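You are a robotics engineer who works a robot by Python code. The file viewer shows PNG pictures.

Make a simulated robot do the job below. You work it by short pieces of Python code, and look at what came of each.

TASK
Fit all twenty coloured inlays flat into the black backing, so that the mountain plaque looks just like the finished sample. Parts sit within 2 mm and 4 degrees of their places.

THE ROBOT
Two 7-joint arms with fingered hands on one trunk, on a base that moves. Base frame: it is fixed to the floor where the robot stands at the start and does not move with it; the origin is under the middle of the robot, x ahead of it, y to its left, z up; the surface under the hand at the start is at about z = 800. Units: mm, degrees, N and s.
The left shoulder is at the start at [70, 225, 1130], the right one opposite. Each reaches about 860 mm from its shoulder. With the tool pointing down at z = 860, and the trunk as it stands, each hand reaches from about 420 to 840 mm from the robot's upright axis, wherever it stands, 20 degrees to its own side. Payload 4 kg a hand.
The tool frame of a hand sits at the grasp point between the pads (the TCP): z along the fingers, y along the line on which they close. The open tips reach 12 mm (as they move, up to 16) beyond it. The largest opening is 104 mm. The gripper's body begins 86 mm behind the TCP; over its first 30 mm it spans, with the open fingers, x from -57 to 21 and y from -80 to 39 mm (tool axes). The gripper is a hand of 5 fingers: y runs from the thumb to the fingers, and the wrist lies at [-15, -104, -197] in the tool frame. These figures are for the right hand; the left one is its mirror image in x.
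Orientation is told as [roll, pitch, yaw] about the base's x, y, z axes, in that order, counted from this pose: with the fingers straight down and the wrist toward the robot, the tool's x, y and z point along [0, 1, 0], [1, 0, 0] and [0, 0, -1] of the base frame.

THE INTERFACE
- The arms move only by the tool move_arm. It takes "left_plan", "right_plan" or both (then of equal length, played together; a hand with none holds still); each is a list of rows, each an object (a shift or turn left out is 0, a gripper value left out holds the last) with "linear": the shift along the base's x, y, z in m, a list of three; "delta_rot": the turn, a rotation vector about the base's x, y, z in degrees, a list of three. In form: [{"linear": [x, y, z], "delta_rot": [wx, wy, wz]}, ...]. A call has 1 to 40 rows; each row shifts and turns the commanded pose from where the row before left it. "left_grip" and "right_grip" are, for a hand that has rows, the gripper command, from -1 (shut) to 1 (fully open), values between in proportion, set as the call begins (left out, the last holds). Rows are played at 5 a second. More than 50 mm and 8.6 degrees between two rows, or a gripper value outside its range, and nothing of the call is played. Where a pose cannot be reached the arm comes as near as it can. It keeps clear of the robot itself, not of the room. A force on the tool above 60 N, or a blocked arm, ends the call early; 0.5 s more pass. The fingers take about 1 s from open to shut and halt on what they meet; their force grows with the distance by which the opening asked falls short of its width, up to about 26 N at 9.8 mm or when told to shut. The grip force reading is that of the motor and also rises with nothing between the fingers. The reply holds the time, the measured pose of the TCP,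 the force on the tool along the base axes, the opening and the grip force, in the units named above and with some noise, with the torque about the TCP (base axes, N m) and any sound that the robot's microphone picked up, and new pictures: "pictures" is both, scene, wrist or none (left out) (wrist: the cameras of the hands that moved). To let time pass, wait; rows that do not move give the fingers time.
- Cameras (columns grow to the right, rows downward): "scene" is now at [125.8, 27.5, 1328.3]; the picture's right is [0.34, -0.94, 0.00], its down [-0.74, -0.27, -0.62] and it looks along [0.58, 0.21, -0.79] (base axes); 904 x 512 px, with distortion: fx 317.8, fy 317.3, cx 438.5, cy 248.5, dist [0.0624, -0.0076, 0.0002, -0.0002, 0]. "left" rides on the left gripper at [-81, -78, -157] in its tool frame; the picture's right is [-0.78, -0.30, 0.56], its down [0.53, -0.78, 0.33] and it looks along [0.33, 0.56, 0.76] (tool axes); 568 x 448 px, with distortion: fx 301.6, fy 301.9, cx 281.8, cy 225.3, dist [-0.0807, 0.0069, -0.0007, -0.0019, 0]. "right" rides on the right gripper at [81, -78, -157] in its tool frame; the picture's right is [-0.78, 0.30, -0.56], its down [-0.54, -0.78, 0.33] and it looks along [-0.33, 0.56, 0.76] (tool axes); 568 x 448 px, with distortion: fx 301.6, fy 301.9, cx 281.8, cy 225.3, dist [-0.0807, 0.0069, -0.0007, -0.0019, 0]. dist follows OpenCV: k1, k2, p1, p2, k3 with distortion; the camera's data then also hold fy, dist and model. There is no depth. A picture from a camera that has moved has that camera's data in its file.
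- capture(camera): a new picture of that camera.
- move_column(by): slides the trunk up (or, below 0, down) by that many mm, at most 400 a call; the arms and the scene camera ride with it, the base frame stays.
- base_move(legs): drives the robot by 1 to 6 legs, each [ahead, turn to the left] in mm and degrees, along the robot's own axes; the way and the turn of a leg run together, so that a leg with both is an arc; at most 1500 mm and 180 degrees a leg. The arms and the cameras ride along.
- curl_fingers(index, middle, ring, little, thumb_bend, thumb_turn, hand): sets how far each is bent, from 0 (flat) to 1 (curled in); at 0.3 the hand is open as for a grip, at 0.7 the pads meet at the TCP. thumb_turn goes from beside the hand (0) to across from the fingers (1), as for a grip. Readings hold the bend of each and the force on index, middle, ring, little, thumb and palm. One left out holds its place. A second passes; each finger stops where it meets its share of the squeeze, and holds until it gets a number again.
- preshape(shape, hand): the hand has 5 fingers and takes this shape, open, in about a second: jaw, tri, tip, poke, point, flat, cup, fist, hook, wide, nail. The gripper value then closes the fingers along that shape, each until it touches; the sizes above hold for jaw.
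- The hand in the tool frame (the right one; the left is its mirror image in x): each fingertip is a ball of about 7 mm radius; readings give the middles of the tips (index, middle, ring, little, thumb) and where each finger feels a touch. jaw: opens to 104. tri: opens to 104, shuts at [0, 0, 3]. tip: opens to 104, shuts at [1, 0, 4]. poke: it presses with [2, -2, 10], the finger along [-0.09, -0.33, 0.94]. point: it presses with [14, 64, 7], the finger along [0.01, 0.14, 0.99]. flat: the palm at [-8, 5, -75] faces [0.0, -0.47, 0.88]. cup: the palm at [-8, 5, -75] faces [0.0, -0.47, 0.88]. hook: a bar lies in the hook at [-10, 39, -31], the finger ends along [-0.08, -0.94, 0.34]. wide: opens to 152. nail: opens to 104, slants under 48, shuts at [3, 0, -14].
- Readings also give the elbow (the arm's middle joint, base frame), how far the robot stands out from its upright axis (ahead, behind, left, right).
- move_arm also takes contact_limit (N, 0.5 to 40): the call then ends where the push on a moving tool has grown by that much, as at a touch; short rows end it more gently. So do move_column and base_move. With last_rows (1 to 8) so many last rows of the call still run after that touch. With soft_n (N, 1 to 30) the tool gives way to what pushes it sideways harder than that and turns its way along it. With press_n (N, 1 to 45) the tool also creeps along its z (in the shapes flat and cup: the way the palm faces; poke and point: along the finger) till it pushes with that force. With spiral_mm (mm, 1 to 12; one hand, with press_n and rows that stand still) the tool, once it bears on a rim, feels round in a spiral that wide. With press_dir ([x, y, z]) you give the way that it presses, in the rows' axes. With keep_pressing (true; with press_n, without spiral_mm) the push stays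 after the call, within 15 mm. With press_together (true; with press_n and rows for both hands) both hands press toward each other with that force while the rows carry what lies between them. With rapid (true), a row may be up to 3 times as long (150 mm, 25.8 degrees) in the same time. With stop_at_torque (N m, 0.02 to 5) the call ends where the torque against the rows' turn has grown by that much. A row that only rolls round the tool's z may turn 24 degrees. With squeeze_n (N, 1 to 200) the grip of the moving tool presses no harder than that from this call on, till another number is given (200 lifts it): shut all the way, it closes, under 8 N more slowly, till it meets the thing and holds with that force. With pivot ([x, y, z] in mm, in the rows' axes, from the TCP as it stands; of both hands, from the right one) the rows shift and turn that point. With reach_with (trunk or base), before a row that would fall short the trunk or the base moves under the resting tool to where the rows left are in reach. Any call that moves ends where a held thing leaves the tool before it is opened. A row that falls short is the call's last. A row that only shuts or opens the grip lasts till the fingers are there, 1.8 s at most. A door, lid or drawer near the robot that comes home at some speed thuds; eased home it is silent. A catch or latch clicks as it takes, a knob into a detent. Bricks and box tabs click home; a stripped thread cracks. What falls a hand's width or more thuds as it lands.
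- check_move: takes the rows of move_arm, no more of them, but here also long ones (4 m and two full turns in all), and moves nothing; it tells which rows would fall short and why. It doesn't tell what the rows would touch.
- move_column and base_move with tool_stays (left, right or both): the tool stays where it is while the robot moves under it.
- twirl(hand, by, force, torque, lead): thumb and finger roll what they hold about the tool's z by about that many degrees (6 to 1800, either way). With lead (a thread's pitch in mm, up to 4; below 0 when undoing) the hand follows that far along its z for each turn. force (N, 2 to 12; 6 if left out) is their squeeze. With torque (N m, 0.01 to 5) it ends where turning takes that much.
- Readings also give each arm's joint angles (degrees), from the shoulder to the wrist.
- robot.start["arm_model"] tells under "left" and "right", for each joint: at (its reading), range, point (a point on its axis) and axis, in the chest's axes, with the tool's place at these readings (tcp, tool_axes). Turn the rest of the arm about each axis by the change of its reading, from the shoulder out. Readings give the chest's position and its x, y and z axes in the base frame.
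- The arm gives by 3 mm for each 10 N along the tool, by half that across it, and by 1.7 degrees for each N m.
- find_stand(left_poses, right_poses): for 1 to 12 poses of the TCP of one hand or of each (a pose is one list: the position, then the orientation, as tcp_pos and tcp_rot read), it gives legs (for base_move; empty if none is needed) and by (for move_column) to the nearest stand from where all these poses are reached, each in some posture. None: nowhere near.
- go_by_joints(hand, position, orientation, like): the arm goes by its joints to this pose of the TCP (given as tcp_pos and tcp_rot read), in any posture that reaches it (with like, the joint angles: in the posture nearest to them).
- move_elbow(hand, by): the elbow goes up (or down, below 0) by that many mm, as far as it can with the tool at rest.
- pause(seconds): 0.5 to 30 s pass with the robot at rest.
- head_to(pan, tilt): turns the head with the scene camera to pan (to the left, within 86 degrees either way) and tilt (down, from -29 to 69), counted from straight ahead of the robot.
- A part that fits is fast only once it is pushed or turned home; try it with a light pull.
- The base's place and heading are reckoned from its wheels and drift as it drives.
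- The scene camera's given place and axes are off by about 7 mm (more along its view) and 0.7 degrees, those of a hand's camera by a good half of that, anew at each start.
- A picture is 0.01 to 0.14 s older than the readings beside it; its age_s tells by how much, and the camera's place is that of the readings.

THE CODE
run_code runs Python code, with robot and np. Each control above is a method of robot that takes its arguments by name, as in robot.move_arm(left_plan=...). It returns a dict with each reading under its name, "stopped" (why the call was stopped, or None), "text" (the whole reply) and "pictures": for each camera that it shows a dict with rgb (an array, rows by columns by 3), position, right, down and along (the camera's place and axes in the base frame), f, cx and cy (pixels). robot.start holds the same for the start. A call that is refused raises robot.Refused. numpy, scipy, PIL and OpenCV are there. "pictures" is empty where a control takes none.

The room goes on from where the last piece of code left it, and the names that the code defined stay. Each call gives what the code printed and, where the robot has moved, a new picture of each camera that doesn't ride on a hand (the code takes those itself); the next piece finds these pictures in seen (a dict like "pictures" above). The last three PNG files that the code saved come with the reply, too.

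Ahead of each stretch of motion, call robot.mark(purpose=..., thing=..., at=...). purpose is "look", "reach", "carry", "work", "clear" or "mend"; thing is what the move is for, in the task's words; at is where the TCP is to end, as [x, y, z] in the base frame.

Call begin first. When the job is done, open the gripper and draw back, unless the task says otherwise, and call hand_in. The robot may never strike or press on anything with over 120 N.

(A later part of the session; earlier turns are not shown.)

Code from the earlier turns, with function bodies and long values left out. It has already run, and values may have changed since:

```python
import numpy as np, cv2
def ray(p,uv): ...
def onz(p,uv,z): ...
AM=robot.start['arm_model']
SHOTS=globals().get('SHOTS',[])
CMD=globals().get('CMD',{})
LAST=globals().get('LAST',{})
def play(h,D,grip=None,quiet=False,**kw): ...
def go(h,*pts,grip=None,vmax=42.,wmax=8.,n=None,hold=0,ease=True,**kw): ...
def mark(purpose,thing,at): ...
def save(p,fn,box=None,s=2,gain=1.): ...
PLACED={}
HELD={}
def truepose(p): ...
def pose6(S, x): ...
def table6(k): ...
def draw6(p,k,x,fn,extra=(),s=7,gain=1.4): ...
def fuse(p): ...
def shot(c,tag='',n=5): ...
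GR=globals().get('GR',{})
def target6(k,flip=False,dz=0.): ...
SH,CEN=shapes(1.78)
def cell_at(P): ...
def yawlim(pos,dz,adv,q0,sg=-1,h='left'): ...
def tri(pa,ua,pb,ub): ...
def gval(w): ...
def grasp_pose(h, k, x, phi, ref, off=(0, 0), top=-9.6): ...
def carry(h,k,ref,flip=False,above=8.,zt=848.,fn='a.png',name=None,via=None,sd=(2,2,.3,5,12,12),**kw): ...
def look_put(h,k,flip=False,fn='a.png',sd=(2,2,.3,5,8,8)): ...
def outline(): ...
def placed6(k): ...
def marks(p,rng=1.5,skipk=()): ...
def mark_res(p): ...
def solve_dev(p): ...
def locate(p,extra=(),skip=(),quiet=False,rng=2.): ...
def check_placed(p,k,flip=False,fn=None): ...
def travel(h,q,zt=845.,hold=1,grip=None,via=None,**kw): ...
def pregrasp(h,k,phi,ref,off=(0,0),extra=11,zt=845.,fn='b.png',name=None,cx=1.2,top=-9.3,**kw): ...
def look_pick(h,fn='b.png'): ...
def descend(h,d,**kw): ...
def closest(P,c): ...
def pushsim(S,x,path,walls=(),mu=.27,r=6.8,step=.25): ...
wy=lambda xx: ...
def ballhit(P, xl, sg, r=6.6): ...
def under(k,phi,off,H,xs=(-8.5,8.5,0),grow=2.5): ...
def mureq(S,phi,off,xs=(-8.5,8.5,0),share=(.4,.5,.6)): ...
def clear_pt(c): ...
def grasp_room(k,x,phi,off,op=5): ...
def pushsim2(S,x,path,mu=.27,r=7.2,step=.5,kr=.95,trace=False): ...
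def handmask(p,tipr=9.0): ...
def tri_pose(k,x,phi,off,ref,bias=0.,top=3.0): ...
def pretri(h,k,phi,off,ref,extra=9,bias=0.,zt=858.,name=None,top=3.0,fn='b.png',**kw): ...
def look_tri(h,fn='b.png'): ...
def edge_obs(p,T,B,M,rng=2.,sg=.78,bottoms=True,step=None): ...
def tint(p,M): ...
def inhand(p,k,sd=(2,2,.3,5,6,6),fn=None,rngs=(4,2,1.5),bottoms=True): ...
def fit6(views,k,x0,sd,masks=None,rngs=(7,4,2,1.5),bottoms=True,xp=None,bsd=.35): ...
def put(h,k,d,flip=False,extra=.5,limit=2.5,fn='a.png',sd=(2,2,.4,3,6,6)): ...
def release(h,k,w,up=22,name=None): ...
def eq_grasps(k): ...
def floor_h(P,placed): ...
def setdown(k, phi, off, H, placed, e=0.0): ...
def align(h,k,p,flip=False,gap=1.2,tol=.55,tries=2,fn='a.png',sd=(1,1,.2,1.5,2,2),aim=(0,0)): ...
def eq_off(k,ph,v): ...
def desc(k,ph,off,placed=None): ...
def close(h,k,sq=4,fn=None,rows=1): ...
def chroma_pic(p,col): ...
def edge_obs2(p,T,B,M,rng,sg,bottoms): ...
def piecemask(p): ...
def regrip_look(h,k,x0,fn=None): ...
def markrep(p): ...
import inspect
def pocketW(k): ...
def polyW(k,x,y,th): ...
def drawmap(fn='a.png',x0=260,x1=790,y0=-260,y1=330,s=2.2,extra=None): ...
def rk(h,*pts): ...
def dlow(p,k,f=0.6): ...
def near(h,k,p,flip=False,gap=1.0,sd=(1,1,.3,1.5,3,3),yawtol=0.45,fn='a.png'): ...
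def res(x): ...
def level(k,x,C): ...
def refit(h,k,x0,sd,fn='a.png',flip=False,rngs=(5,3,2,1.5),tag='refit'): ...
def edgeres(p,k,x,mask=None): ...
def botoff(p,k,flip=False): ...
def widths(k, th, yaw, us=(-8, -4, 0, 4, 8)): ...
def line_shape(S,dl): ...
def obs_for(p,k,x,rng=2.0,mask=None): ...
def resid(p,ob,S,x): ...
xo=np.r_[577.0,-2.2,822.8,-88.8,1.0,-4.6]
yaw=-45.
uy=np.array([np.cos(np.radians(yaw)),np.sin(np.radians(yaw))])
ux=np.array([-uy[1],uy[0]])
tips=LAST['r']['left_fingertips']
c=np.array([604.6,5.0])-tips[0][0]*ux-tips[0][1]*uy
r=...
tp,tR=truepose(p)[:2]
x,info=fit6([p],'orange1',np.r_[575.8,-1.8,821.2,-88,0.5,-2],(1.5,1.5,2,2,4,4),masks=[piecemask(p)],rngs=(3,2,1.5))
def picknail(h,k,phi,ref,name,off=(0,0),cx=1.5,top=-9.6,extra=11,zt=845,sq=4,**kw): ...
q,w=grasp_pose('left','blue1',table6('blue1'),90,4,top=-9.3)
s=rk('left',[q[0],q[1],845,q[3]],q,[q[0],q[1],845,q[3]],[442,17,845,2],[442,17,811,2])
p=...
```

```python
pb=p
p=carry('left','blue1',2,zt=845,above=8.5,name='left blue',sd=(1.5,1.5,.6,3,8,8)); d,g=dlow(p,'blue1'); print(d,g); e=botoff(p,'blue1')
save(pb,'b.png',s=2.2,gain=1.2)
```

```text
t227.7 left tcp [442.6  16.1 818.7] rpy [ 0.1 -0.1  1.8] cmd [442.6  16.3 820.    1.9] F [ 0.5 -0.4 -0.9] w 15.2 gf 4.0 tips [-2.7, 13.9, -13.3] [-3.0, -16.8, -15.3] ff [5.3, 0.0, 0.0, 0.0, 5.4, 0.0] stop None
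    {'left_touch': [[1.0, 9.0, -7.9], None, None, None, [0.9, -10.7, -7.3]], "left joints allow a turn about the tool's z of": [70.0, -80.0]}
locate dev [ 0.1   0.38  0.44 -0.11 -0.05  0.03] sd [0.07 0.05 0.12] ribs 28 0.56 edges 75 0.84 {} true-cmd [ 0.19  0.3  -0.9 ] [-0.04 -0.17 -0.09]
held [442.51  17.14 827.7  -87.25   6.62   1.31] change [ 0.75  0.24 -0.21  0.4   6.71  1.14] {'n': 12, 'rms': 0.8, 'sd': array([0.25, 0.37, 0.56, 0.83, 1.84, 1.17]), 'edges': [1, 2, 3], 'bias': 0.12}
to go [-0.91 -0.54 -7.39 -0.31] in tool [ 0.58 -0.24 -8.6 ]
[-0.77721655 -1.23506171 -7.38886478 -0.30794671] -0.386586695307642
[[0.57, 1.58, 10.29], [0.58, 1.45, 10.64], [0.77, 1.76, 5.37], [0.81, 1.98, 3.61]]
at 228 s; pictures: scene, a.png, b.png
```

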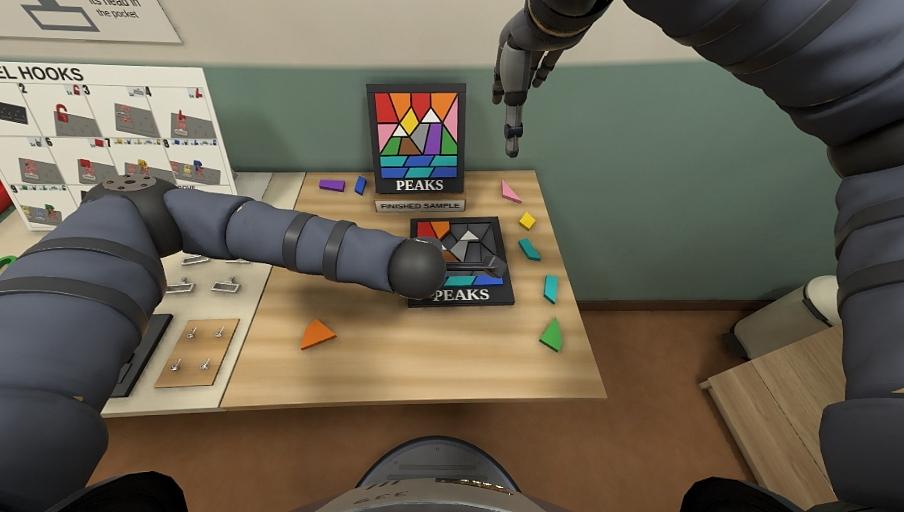

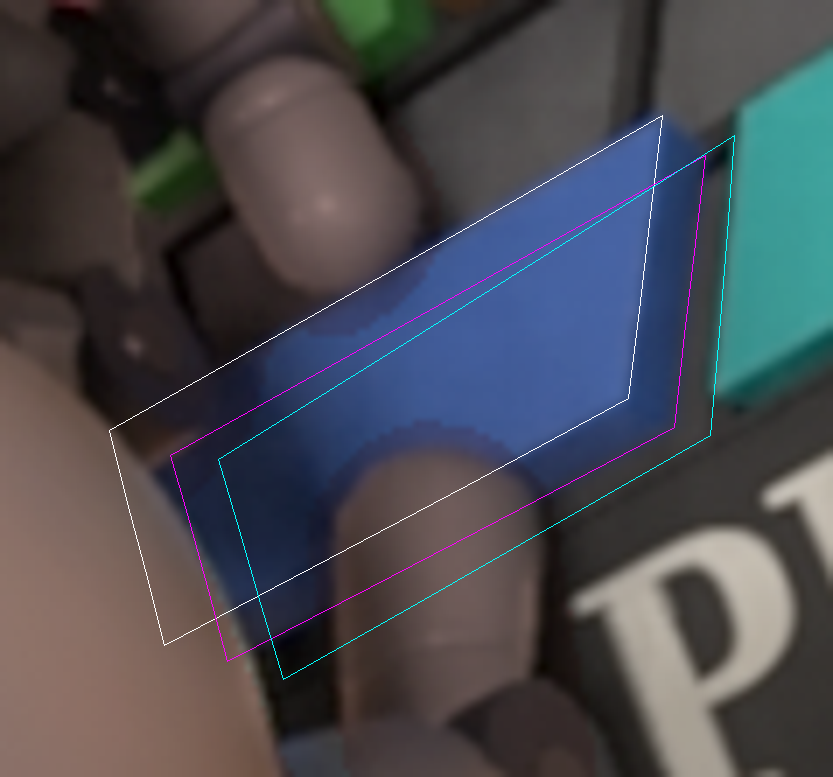

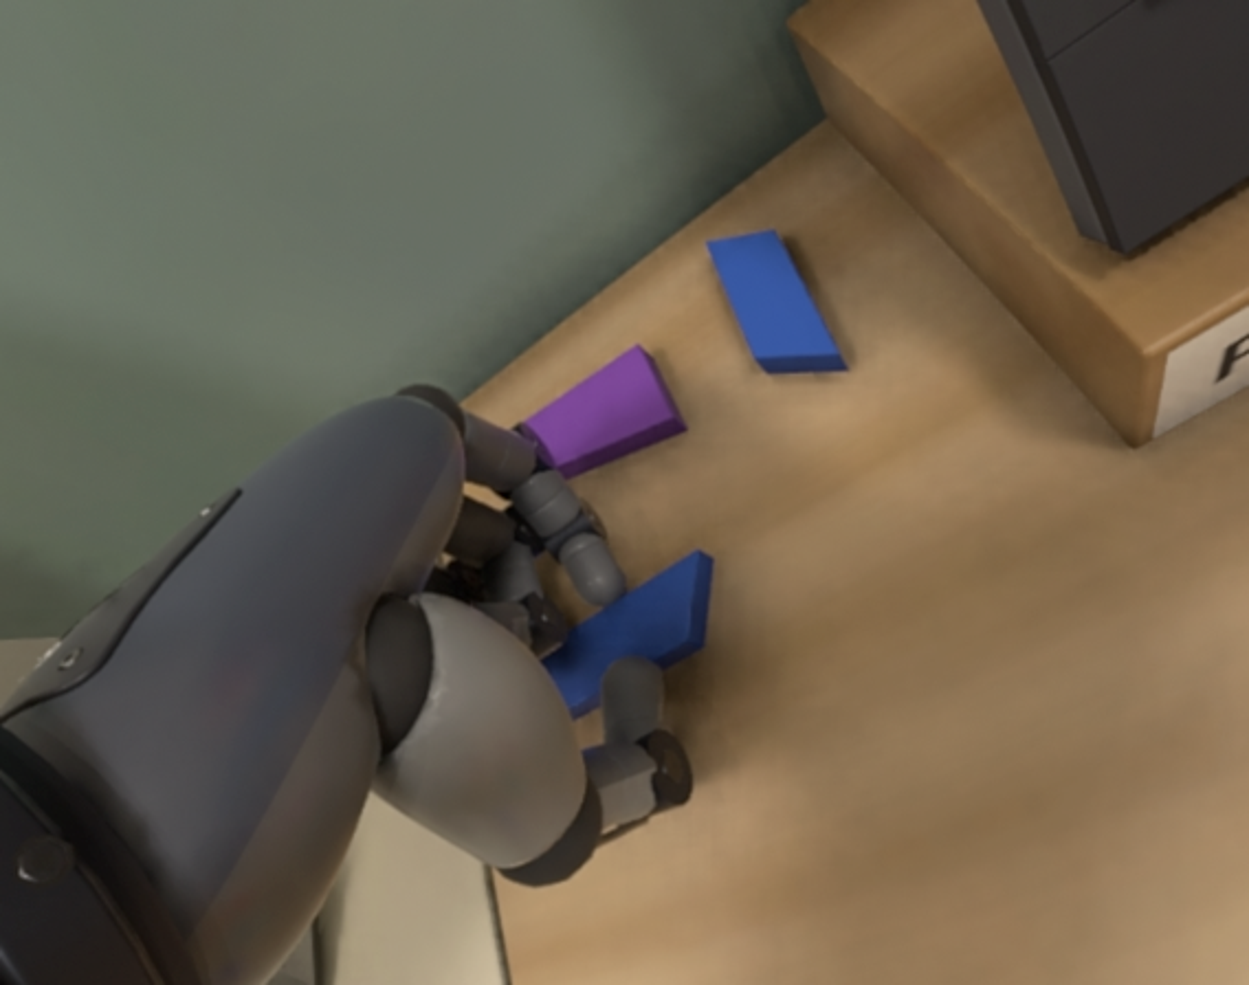

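```python
GR['left']=p['g']
r=play('left',[[-.6,-1.0,0,0],[-.15,-.25,-1.2,0],[0,0,-1.3,0],[0,0,0,0]],contact_limit=2.5)
p=look_put('left','blue1',False,'a.png',(.7,.7,.5,1,4,4)); e=botoff(p,'blue1')
```

```text
t228.7 left tcp [441.7  14.5 816.5] rpy [-0.1  0.   1.8] cmd [441.9  15.  817.5   1.9] F [0.8 0.2 1.1] w 15.2 gf 4.5 tips [-2.7, 13.9, -13.3] [-3.0, -16.8, -15.3] ff [5.4, 0.0, 0.0, 0.0, 5.4, 0.0] stop None
    {'left_touch': [[1.2, 9.1, -8.5], None, None, None, [1.1, -11.5, -7.2]], "left joints allow a turn about the tool's z of": [70.0, -80.0]}
locate dev [ 0.93 -0.35  0.55 -0.06 -0.1  -0.03] sd [0.07 0.04 0.12] ribs 28 0.73 edges 72 0.79 {} true-cmd [ 1.14 -0.98 -0.11] [-0.15 -0.12 -0.12]
held [442.73  14.61 825.84 -87.18   5.75   1.41] change [ 0.02 -0.02 -0.14  0.1  -0.76  0.05] {'n': 13, 'rms': 0.55, 'sd': array([0.21, 0.22, 0.45, 0.47, 0.74, 1.15]), 'edges': [1, 2, 3], 'bias': 0.16}
to go [-1.13  1.99 -5.53 -0.38] in tool [ 0.56 -0.23 -8.46]
[[0.74, -1.05, 8.01], [0.75, -1.2, 8.41], [1.0, -0.96, 3.81], [1.05, -0.74, 2.19]]
at 229 s; pictures: scene, a.png
```

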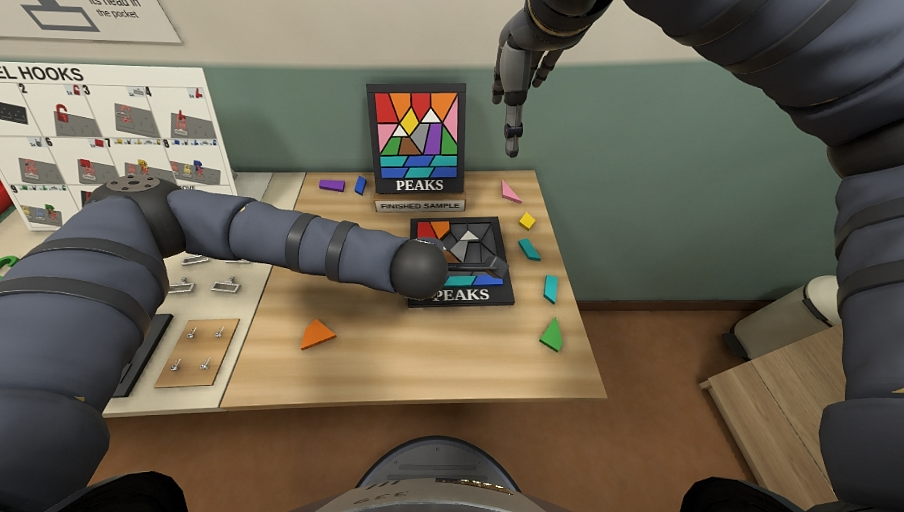

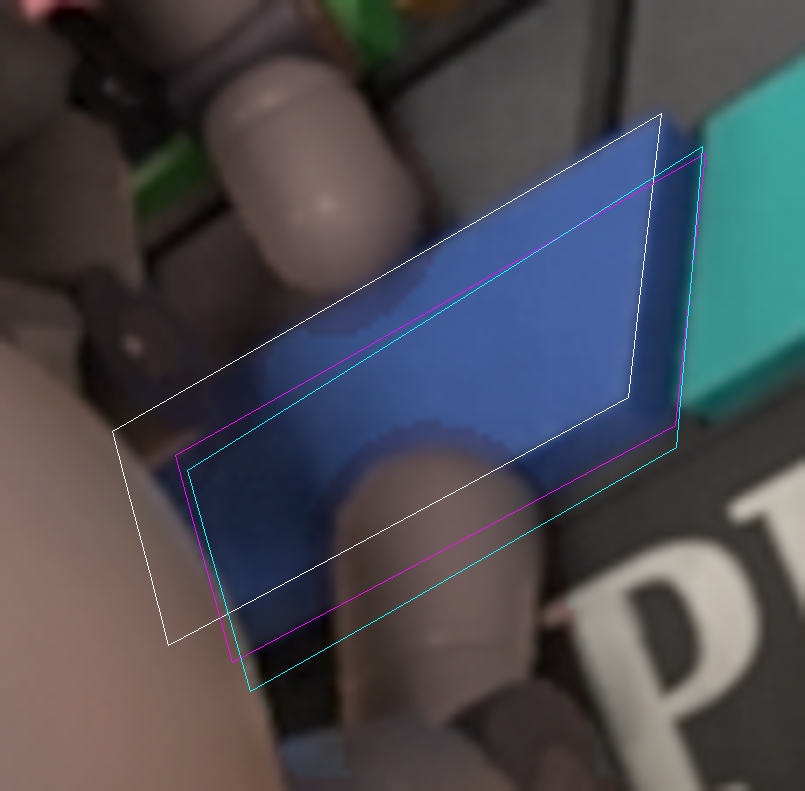

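```python
GR['left']=p['g']
r=play('left',[[-.5,.7,-.3,0],[-.2,.3,-1.0,0],[0,0,-1.2,0],[0,0,-1.0,0],[0,0,0,0]],contact_limit=2.5)
p=look_put('left','blue1',False,'a.png',(.7,.7,.5,1,4,4)); e=botoff(p,'blue1')
```

```text
t230.0 left tcp [440.9  15.  813.9] rpy [-0.1  0.   1.8] cmd [441.2  16.  814.    1.9] F [-0.7 -0.7 -0.5] w 15.2 gf 4.1 tips [-2.7, 13.9, -13.3] [-3.0, -16.8, -15.3] ff [5.8, 0.0, 0.0, 0.0, 5.9, 0.0] stop None
    {'left_touch': [[0.1, 8.8, -8.3], None, None, None, [-0.5, -11.0, -7.3]], "left joints allow a turn about the tool's z of": [70.0, -80.0]}
locate dev [ 1.07 -0.09  0.11 -0.04 -0.08 -0.01] sd [0.07 0.04 0.11] ribs 28 0.66 edges 73 0.78 {} true-cmd [ 1.01 -1.01 -0.22] [-0.19 -0.15 -0.13]
held [442.13  16.27 822.18 -86.     1.57   0.47] change [ 0.23  0.69 -0.05  1.19 -4.14 -0.91] {'n': 14, 'rms': 1.02, 'sd': array([0.21, 0.23, 0.45, 0.43, 0.8 , 0.99]), 'edges': [1, 2, 3], 'bias': 0.13}
to go [-0.57  0.32 -1.87 -1.55] in tool [ 1.24  0.02 -8.41]
[[-0.26, 0.17, 2.54], [-0.23, -0.39, 2.67], [0.99, -0.3, 1.4], [1.28, 0.28, 0.94]]
at 230 s; pictures: scene, a.png
```

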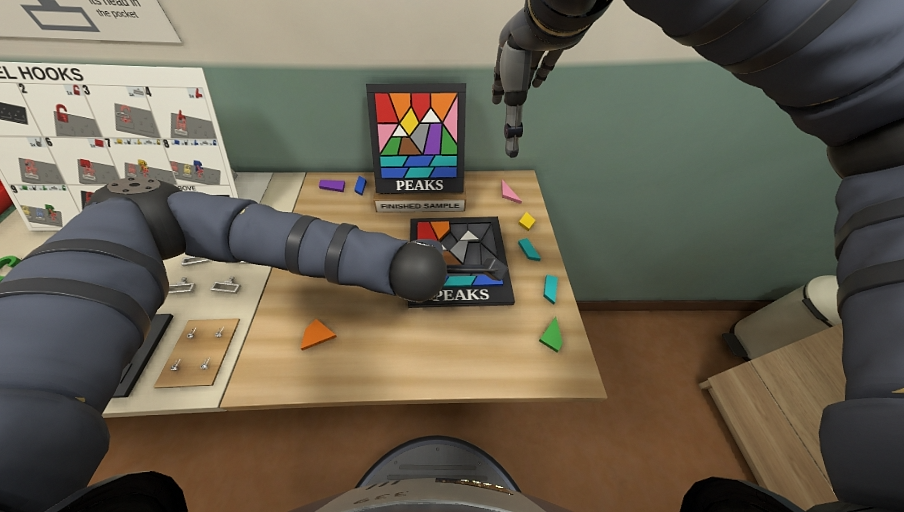

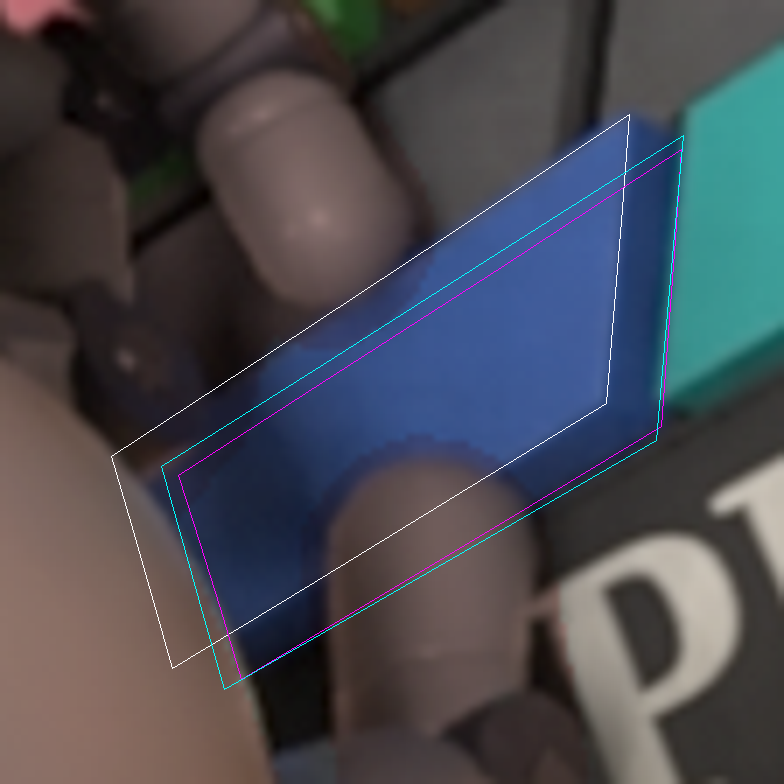

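```python
r=play('left',[[-.2,0,-.9,0],[0,0,-.8,0]],contact_limit=2.5)
r=release('left','blue1',28,up=28,name='left blue'); p=shot('left','after blue1'); print(check_placed(p,'blue1',fn='a.png'))
save(p,'b.png',(130,60,500,400),3,1.3)
```

```text
t231.2 left tcp [440.9  14.9 813.7] rpy [-0.1  0.   1.8] cmd [440.9  14.9 813.7   1.8] F [-0.3  0.2  3.4] w 14.5 gf 4.0 tips [-2.7, 13.9, -13.3] [-2.9, -16.2, -14.3] ff [5.0, 0.0, 0.1, 0.0, 5.4, 0.0] stop stopped in row 2 (left hand): the force on the tool changed by as much as was asked; the commanded pose now lies on the row's line, as far along as the tool got
    {'left_touch': [[0.0, 8.7, -8.0], None, None, None, [-1.4, -10.2, -7.9]], "left joints allow a turn about the tool's z of": [70.0, -80.0]}
locate dev [ 0.73  0.5   0.11 -0.09 -0.08 -0.04] sd [0.07 0.06 0.11] ribs 30 0.54 edges 71 0.79 {'teal3': 0.32} true-cmd [ 1.65  0.4  -1.5 ] [-0.14 -0.13 -0.  ]
placed blue1 flat fit [ 1.09 -0.8   1.9 ] 15 1.12 [0, 1, 2, 3] free [ 1.04 -0.8   0.14  0.56 -3.09  3.82] 0.5 [0.36 0.42 0.95 0.32 0.55 1.18]
(array([442.69251401,  15.79181056, 820.306961  , -85.65002966,  -0.00654543,   0.00035813]), array([442.63801401,  15.79380229, 820.44823326, -86.99750992,  -3.08622546,   3.8218492 ]))
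at 233 s; pictures: scene, a.png, b.png
```

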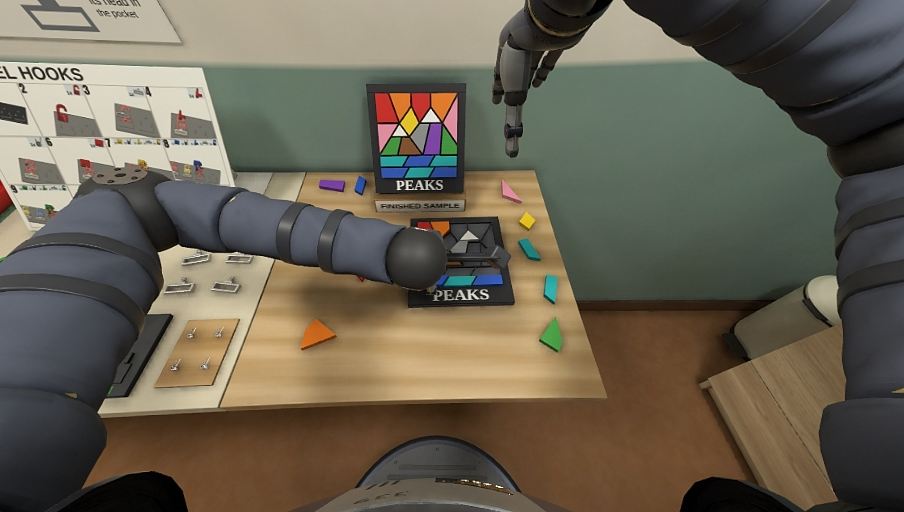

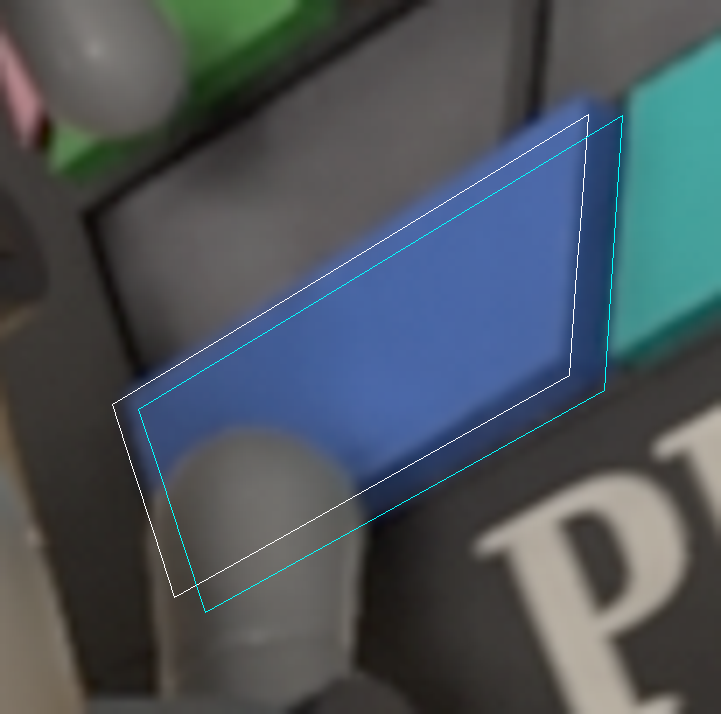

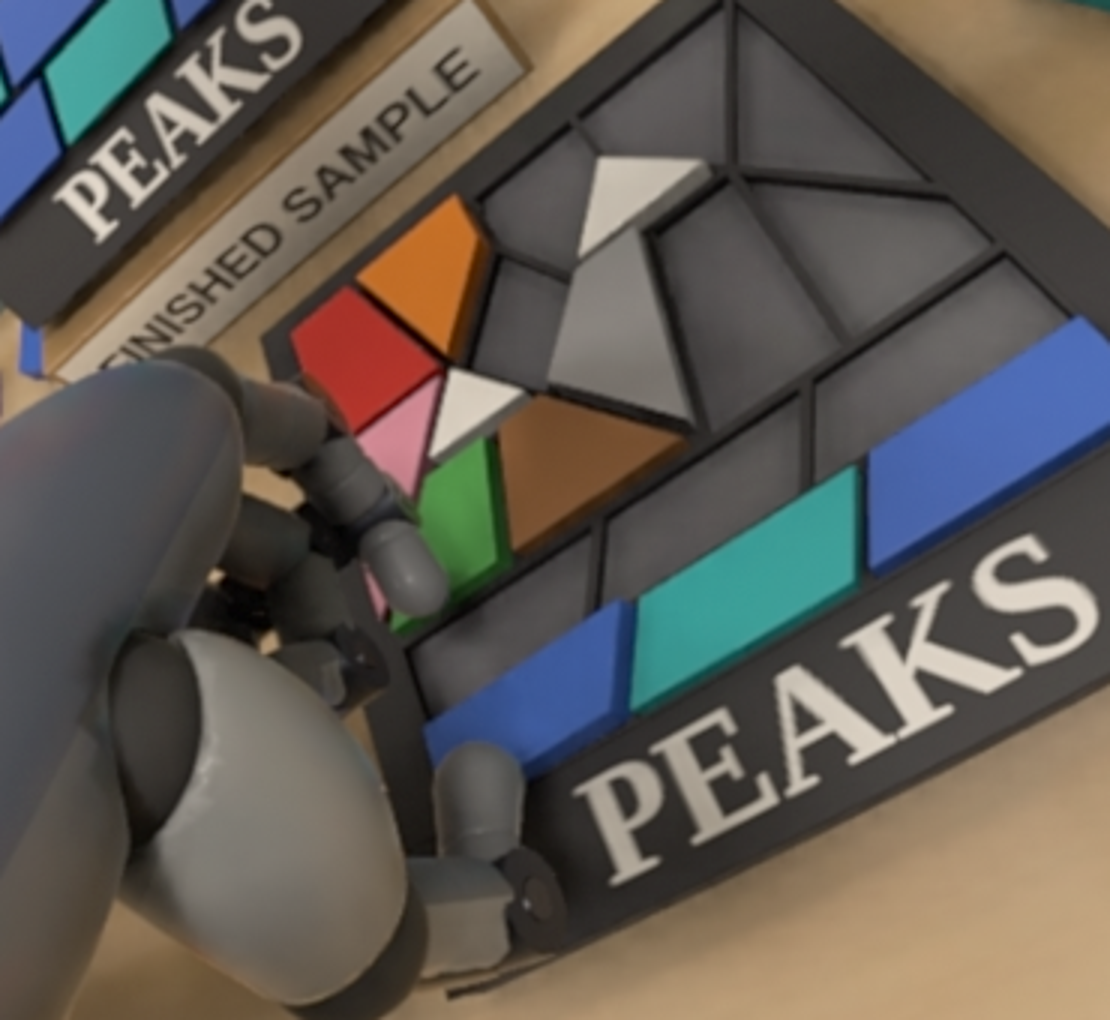

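```python
PLACED.pop('blue1',None); HELD['x']='blue1'
for x0 in (np.r_[442.3,16.3,822.3,-87,-4,2],np.r_[442.3,16.3,823,-87,-3,4],np.r_[442.3,16.3,822.3,-87,-4,0]):
    x,info=fit6([p],'blue1',x0,(1.5,1.5,.4,2,4,4),masks=[piecemask(p)],rngs=(3,2,1.5)); print(np.round(x,2),info); p['x']=x; botoff(p,'blue1')
t=np.array(pose6(SH['blue1'],target6('blue1')))
draw6(p,'blue1',x,'a.png',extra=[t[1]+[0,0,4]],s=9,gain=1.8)
print(np.round(t[1],1))
```

```text
[442.09  15.1  821.92 -86.85  -2.59  -0.06] {'n': 22, 'rms': 0.95, 'sd': array([0.15, 0.19, 0.38, 0.27, 0.44, 0.91]), 'edges': [0, 1, 2, 3], 'bias': -0.28}
[[0.18, -1.87, 0.44], [0.19, -2.12, 0.47], [0.75, -2.05, 2.52], [0.89, -1.78, 3.03]]
[441.83  14.76 822.62 -86.88  -2.71  -0.31] {'n': 21, 'rms': 0.9, 'sd': array([0.15, 0.19, 0.38, 0.27, 0.44, 0.93]), 'edges': [0, 1, 2, 3], 'bias': -0.36}
[[-0.02, -2.24, 1.12], [-0.01, -2.48, 1.06], [0.52, -2.4, 3.22], [0.64, -2.14, 3.85]]
[442.08  15.09 821.93 -86.83  -2.57  -0.21] {'n': 22, 'rms': 0.94, 'sd': array([0.15, 0.19, 0.38, 0.27, 0.44, 0.91]), 'edges': [0, 1, 2, 3], 'bias': -0.29}
[[0.19, -1.87, 0.48], [0.21, -2.13, 0.46], [0.77, -2.06, 2.5], [0.91, -1.78, 3.07]]
[[450.3  42.8 810.3]
 [429.9  42.  810.3]
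 [431.8  -3.4 810.3]
 [452.8 -14.6 810.3]]
at 233 s; pictures: a.png
```

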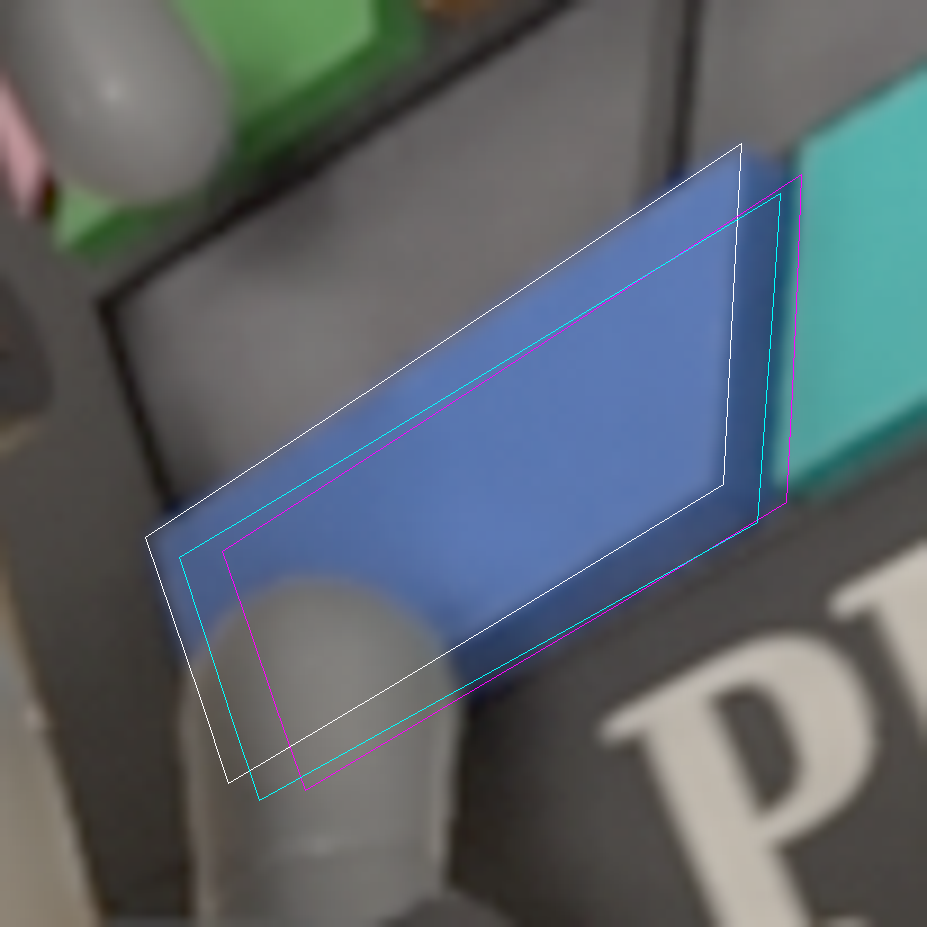

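```python
xo=np.r_[442.0,14.9,822.3,-86.85,-3.2,0]
def tipW(p,r,h,i): tp,tR=truepose(p)[:2]; return tp+tR@np.array(r[h+'_fingertips'][i])
yaw=CMD['left'][3]; uy=np.array([np.cos(np.radians(yaw)),np.sin(np.radians(yaw))]); ux=np.array([-uy[1],uy[0]])
tips=LAST['r']['left_fingertips']; print(tips)
c=np.array([430.5-1.0,-15.3])-tips[4][0]*ux-tips[4][1]*uy; print(c)
mark('mend','left blue inlay',[c[0],c[1],814.3])
r=go('left',[c[0],c[1],826,yaw],[c[0],c[1],817.5,yaw],hold=1)
p=shot('left','nudge'); locate(p,extra=[pose6(SH['blue1'],xo)]); print(np.round(tipW(p,r,'left',4),1),np.round(tipW(p,r,'left',0),1))
x,info=fit6([p],'blue1',xo,(1.5,1.5,.4,2,4,4),masks=[piecemask(p)],rngs=(3,2,1.5)); print(np.round(x,2),info); p['x']=x; botoff(p,'blue1'); draw6(p,'blue1',x,'a.png')
```

```text
[[-2.1, 21.9, -12.1], [9.6, -3.6, -47.1], [24.3, -7.5, -56.6], [35.6, -8.5, -62.4], [-2.5, -22.4, -14.9]]
[451.81042005 -12.0976326 ]
t234.1 left tcp [453.2 -11.1 817.9] rpy [0.  0.  1.8] cmd [451.8 -12.1 817.5   1.8] F [-0.  -1.2  0.4] w 28.5 gf 0.0 tips [-2.1, 21.9, -12.1] [-2.5, -22.4, -14.9] ff [0.0, 0.0, 0.0, 0.0, 0.0, 0.0] stop None
    {"left joints allow a turn about the tool's z of": [70.0, -80.0]}
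locate dev [ 0.3  -0.32  0.35 -0.04 -0.05 -0.03] sd [0.06 0.03 0.09] ribs 29 0.6 edges 56 0.77 {'teal3': 0.45} true-cmd [1.95 0.71 0.58] [-0.07 -0.08 -0.02]
[431.4 -14.6 833. ] [475.7 -12.8 830.2]
[441.85  14.58 822.27 -86.68  -3.02   1.68] {'n': 6, 'rms': 0.25, 'sd': array([0.2 , 0.72, 0.39, 1.38, 2.63, 2.33]), 'edges': [1, 2, 3], 'bias': -0.08}
[[-0.47, -2.45, 0.35], [-0.44, -2.74, 1.01], [0.28, -2.65, 3.32], [0.45, -2.33, 3.27]]
at 234 s; pictures: scene, a.png
```

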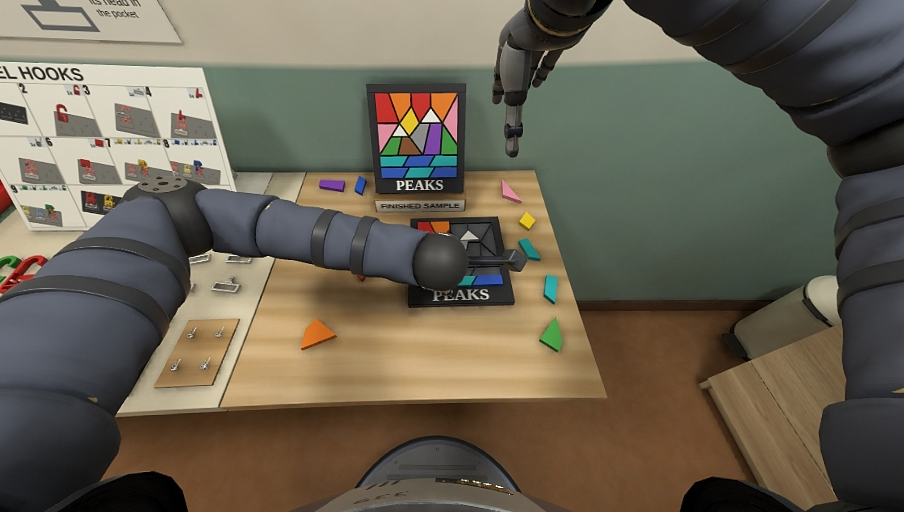

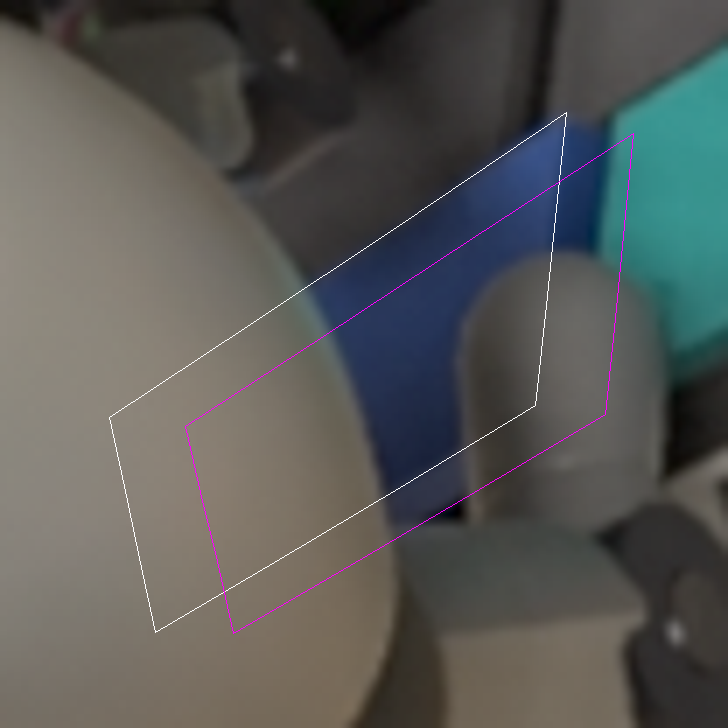

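```python
r=play('left',[[-.4,0,-2.4,0],[-.3,.3,-1.8,0],[0,1.6,0,0],[-.2,1.5,0,0],[-.3,1.4,0,0],[-.3,1.3,0,0],[0,0,0,0]],contact_limit=2.5)
p=shot('left','nudged'); locate(p,extra=[pose6(SH['blue1'],xo)]); print(np.round(tipW(p,r,'left',4),1),truepose(p)[0])
x,info=fit6([p],'blue1',np.r_[441.7,16,821.2,-87.3,-1.5,0],(1.5,1.5,1.5,2,3,3),masks=[piecemask(p)],rngs=(4,2,1.5)); print(np.round(x,2),info); p['x']=x; botoff(p,'blue1'); draw6(p,'blue1',target6('blue1'),'a.png',gain=1.8)
```

```text
t235.8 left tcp [450.4  -4.5 813.8] rpy [-0.1  0.   1.8] cmd [450.3  -6.  813.3   1.8] F [ 0.7 -0.9  1.3] w 28.8 gf 0.1 tips [-2.1, 21.9, -12.1] [-2.5, -22.4, -14.9] ff [0.0, 0.0, 0.0, 0.1, 0.0, 0.0] stop None
    {"left joints allow a turn about the tool's z of": [70.0, -80.0]}
locate dev [ 0.36 -0.21 -0.05  0.02 -0.06 -0.02] sd [0.07 0.04 0.12] ribs 28 0.66 edges 62 0.86 {'teal3': 0.37} true-cmd [0.66 1.42 0.2 ] [-0.12 -0.13 -0.02]
[428.6  -7.7 828.4] [450.97392435  -4.57847134 813.49944819]
[441.62  15.94 821.13 -87.83  -1.39   1.64] {'n': 6, 'rms': 0.44, 'sd': array([0.66, 0.79, 1.26, 1.2 , 2.27, 1.89]), 'edges': [2, 3], 'bias': 0.0}
[[-0.16, -0.95, -0.06], [-0.15, -0.85, 0.54], [-0.35, -0.84, 1.6], [-0.41, -0.95, 1.27]]
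at 236 s; pictures: scene, a.png
```

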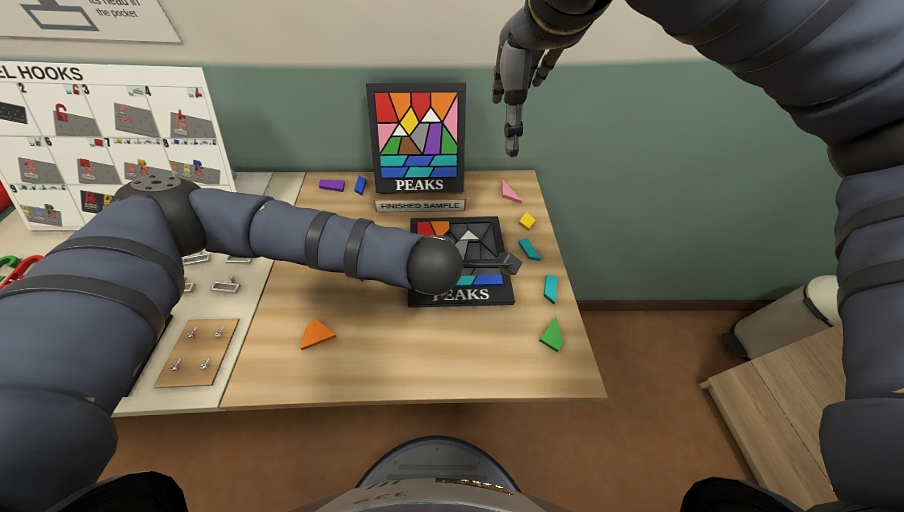

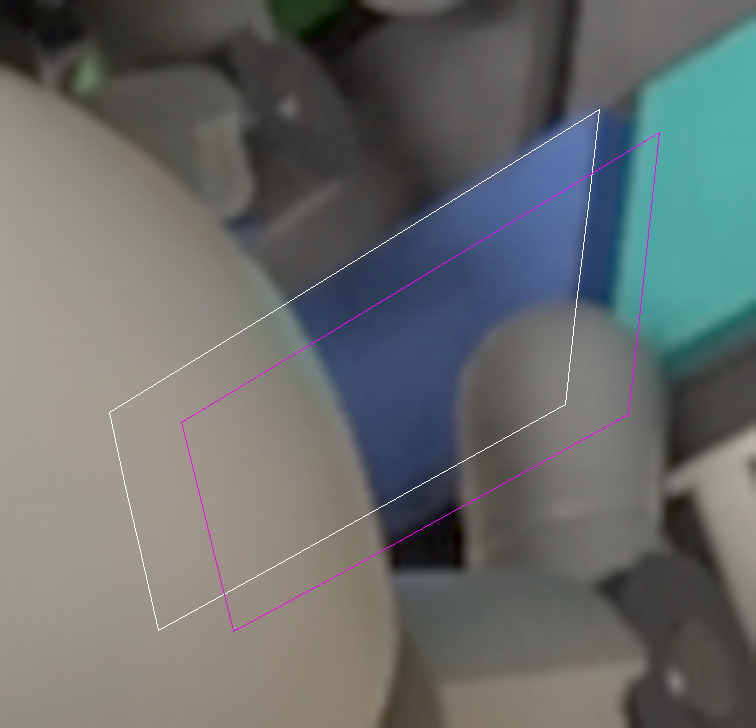

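```python
HELD.pop('x',None)
mark('clear','left blue inlay',[445,35,850])
r=go('left',[450,-6,826,1.8],[445,35,850,1.8],hold=1)
p=shot('left','after blue1 b'); print(check_placed(p,'blue1',fn='a.png'))
save(p,'b.png',(130,60,560,400),2.6,1.3)
```

```text
t236.9 left tcp [442.9  36.7 849. ] rpy [-0.1  0.   1.8] cmd [445.   35.  850.    1.8] F [ 0.5 -0.7 -0.1] w 28.8 gf 0.1 tips [-2.1, 21.9, -12.1] [-2.5, -22.4, -14.9] ff [0.0, 0.1, 0.0, 0.0, 0.1, 0.1] stop None
    {"left joints allow a turn about the tool's z of": [250.0, -80.0]}
locate dev [ 0.43 -0.61 -0.04 -0.09 -0.1   0.02] sd [0.07 0.06 0.1 ] ribs 30 0.65 edges 89 0.77 {} true-cmd [-1.08  1.48 -1.01] [-0.15 -0.18 -0.01]
placed blue1 flat fit [ 0.39 -0.03  0.06] 19 0.43 [0, 1, 2, 3] free [ 0.38 -0.02  0.03  0.04 -0.32  1.63] 0.29 [0.33 0.29 0.93 0.32 0.75 1.26]
(array([441.98674676,  16.55818045, 820.3112085 , -87.49307656,   0.00312801,   0.00304646]), array([441.97834118,  16.57174021, 820.33471363, -87.50856116,  -0.3223637 ,   1.63476933]))
at 237 s; pictures: scene, a.png, b.png
```

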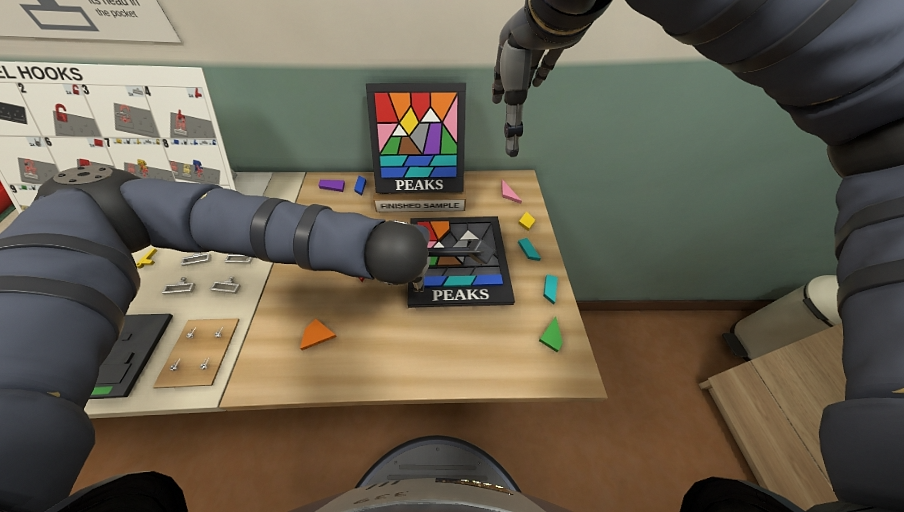

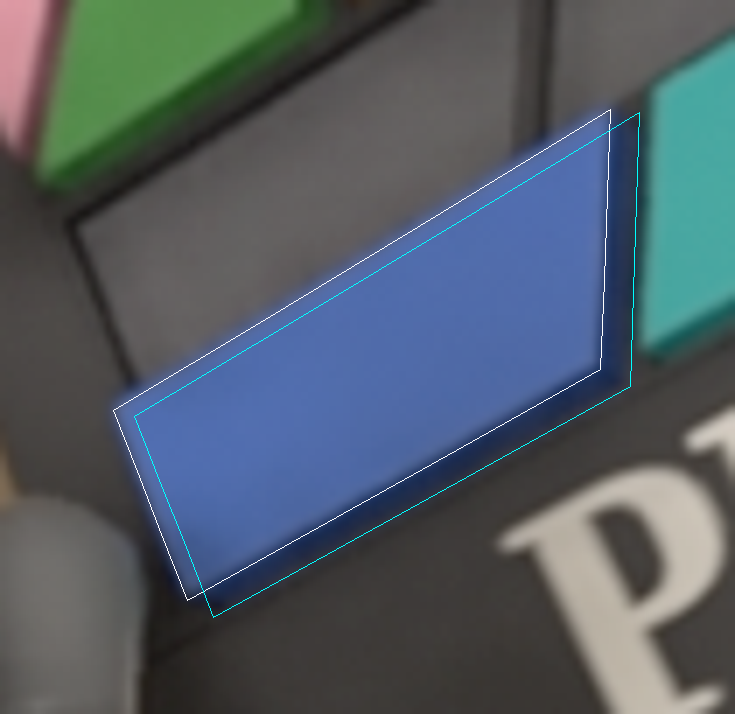

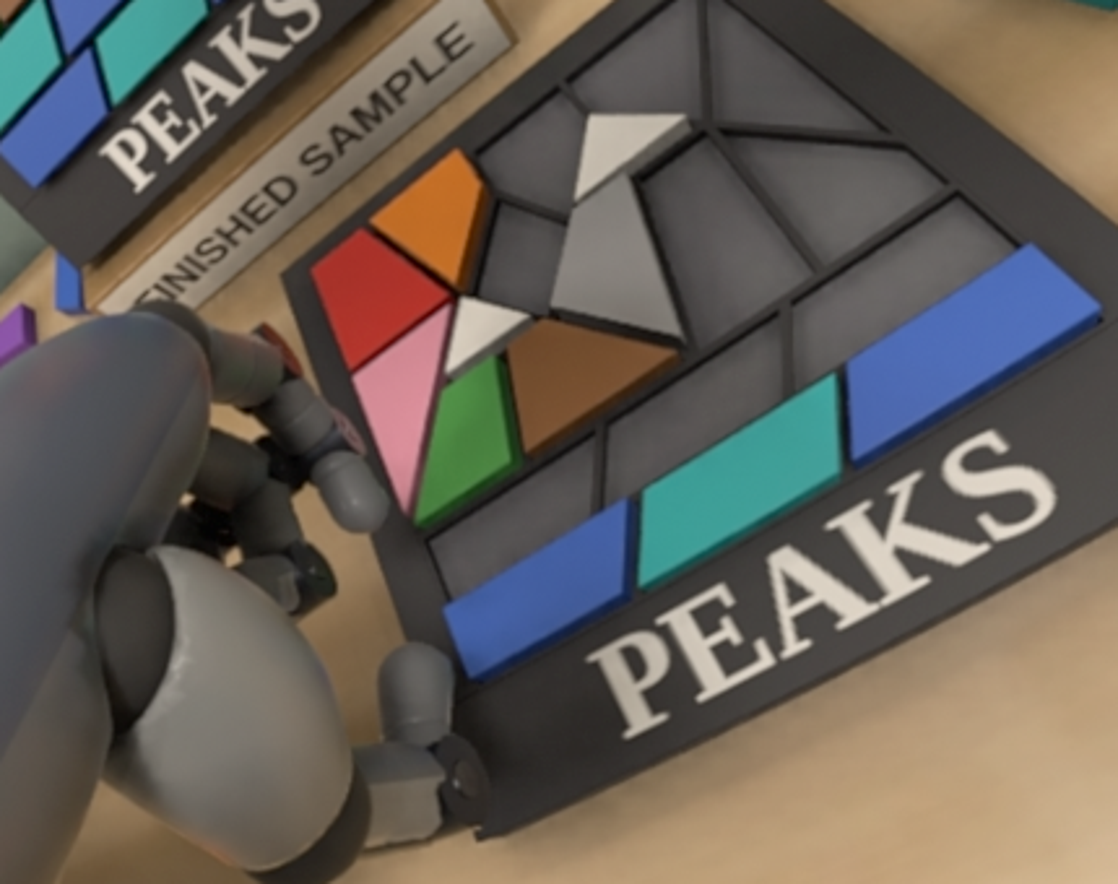

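```python
def W_(p,u,v,z,s=1,o=(0,0)): return np.round(onz(p,np.array([[u/s+o[0]-.5,v/s+o[1]-.5]]),z),1)
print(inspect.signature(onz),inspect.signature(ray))
for nm,(u,v,z) in dict(edgeL=(465,400,800),edgeR=(828,122,800),blockF=(1136,447,800),topF=(1150,352,835),topB=(790,20,835),plF=(1125,252,835),plB=(1080,235,838)).items():
    print(nm,W_(pb,u,v,z,2.2))
for k in ('purple','blueM'):
    x,info=fit6([pb],k,table6(k),(3,3,.05,3,.05,.05),rngs=(3,2,1.5)); print(k,np.round(x,1),info['rms'],np.round(pose6(SH[k],x)[0][:,:2],1).tolist())
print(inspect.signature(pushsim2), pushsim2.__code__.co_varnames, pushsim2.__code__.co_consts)
print(AM['right'] if 'right' in AM else AM)
```

```text
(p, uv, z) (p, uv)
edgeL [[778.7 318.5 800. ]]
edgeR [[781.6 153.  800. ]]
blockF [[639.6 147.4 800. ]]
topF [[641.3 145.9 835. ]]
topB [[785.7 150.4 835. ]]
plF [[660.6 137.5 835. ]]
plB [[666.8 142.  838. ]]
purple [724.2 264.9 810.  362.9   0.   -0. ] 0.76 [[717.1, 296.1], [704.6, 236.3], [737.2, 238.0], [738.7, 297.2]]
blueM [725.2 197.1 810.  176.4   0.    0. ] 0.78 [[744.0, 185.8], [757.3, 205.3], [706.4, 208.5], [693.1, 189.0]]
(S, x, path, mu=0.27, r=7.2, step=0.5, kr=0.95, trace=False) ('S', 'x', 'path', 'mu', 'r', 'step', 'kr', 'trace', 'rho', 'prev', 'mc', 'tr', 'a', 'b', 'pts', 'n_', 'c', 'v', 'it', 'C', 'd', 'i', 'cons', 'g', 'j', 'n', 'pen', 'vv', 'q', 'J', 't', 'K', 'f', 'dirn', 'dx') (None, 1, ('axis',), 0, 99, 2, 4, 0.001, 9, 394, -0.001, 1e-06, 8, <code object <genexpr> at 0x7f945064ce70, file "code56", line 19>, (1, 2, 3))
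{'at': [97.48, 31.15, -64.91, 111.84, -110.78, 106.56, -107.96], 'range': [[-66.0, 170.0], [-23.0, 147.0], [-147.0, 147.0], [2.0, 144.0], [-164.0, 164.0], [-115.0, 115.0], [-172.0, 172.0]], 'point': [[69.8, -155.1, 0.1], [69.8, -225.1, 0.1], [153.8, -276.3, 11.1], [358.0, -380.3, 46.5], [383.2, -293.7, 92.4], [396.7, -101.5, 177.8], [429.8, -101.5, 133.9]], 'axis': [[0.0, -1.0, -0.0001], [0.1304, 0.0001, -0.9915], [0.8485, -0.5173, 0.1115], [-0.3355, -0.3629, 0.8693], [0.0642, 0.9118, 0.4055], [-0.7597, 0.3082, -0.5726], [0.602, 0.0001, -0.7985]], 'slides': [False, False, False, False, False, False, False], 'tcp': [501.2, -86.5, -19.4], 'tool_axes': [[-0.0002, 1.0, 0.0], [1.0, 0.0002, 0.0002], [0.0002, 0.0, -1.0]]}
at 237 s; pictures: none, as the robot has not moved
```

```python
def tool_yz(p,uv,xp):
    tp,tR=truepose(p)[:2]; d=np.atleast_2d(ray(p,np.array(uv,float))); o=np.array(p['position'])
    ot=tR.T@(o-tp); dt=d@tR; t=(xp-ot[0])/dt[:,0]; return ot+dt*t[:,None]
save(pb,'a.png',(160,150,320,310),7,1.7)
p2=SHOTS[-1]; save(p2,'b.png',(160,150,320,310),7,1.7)
```

```text
at 237 s; pictures: a.png, b.png
```

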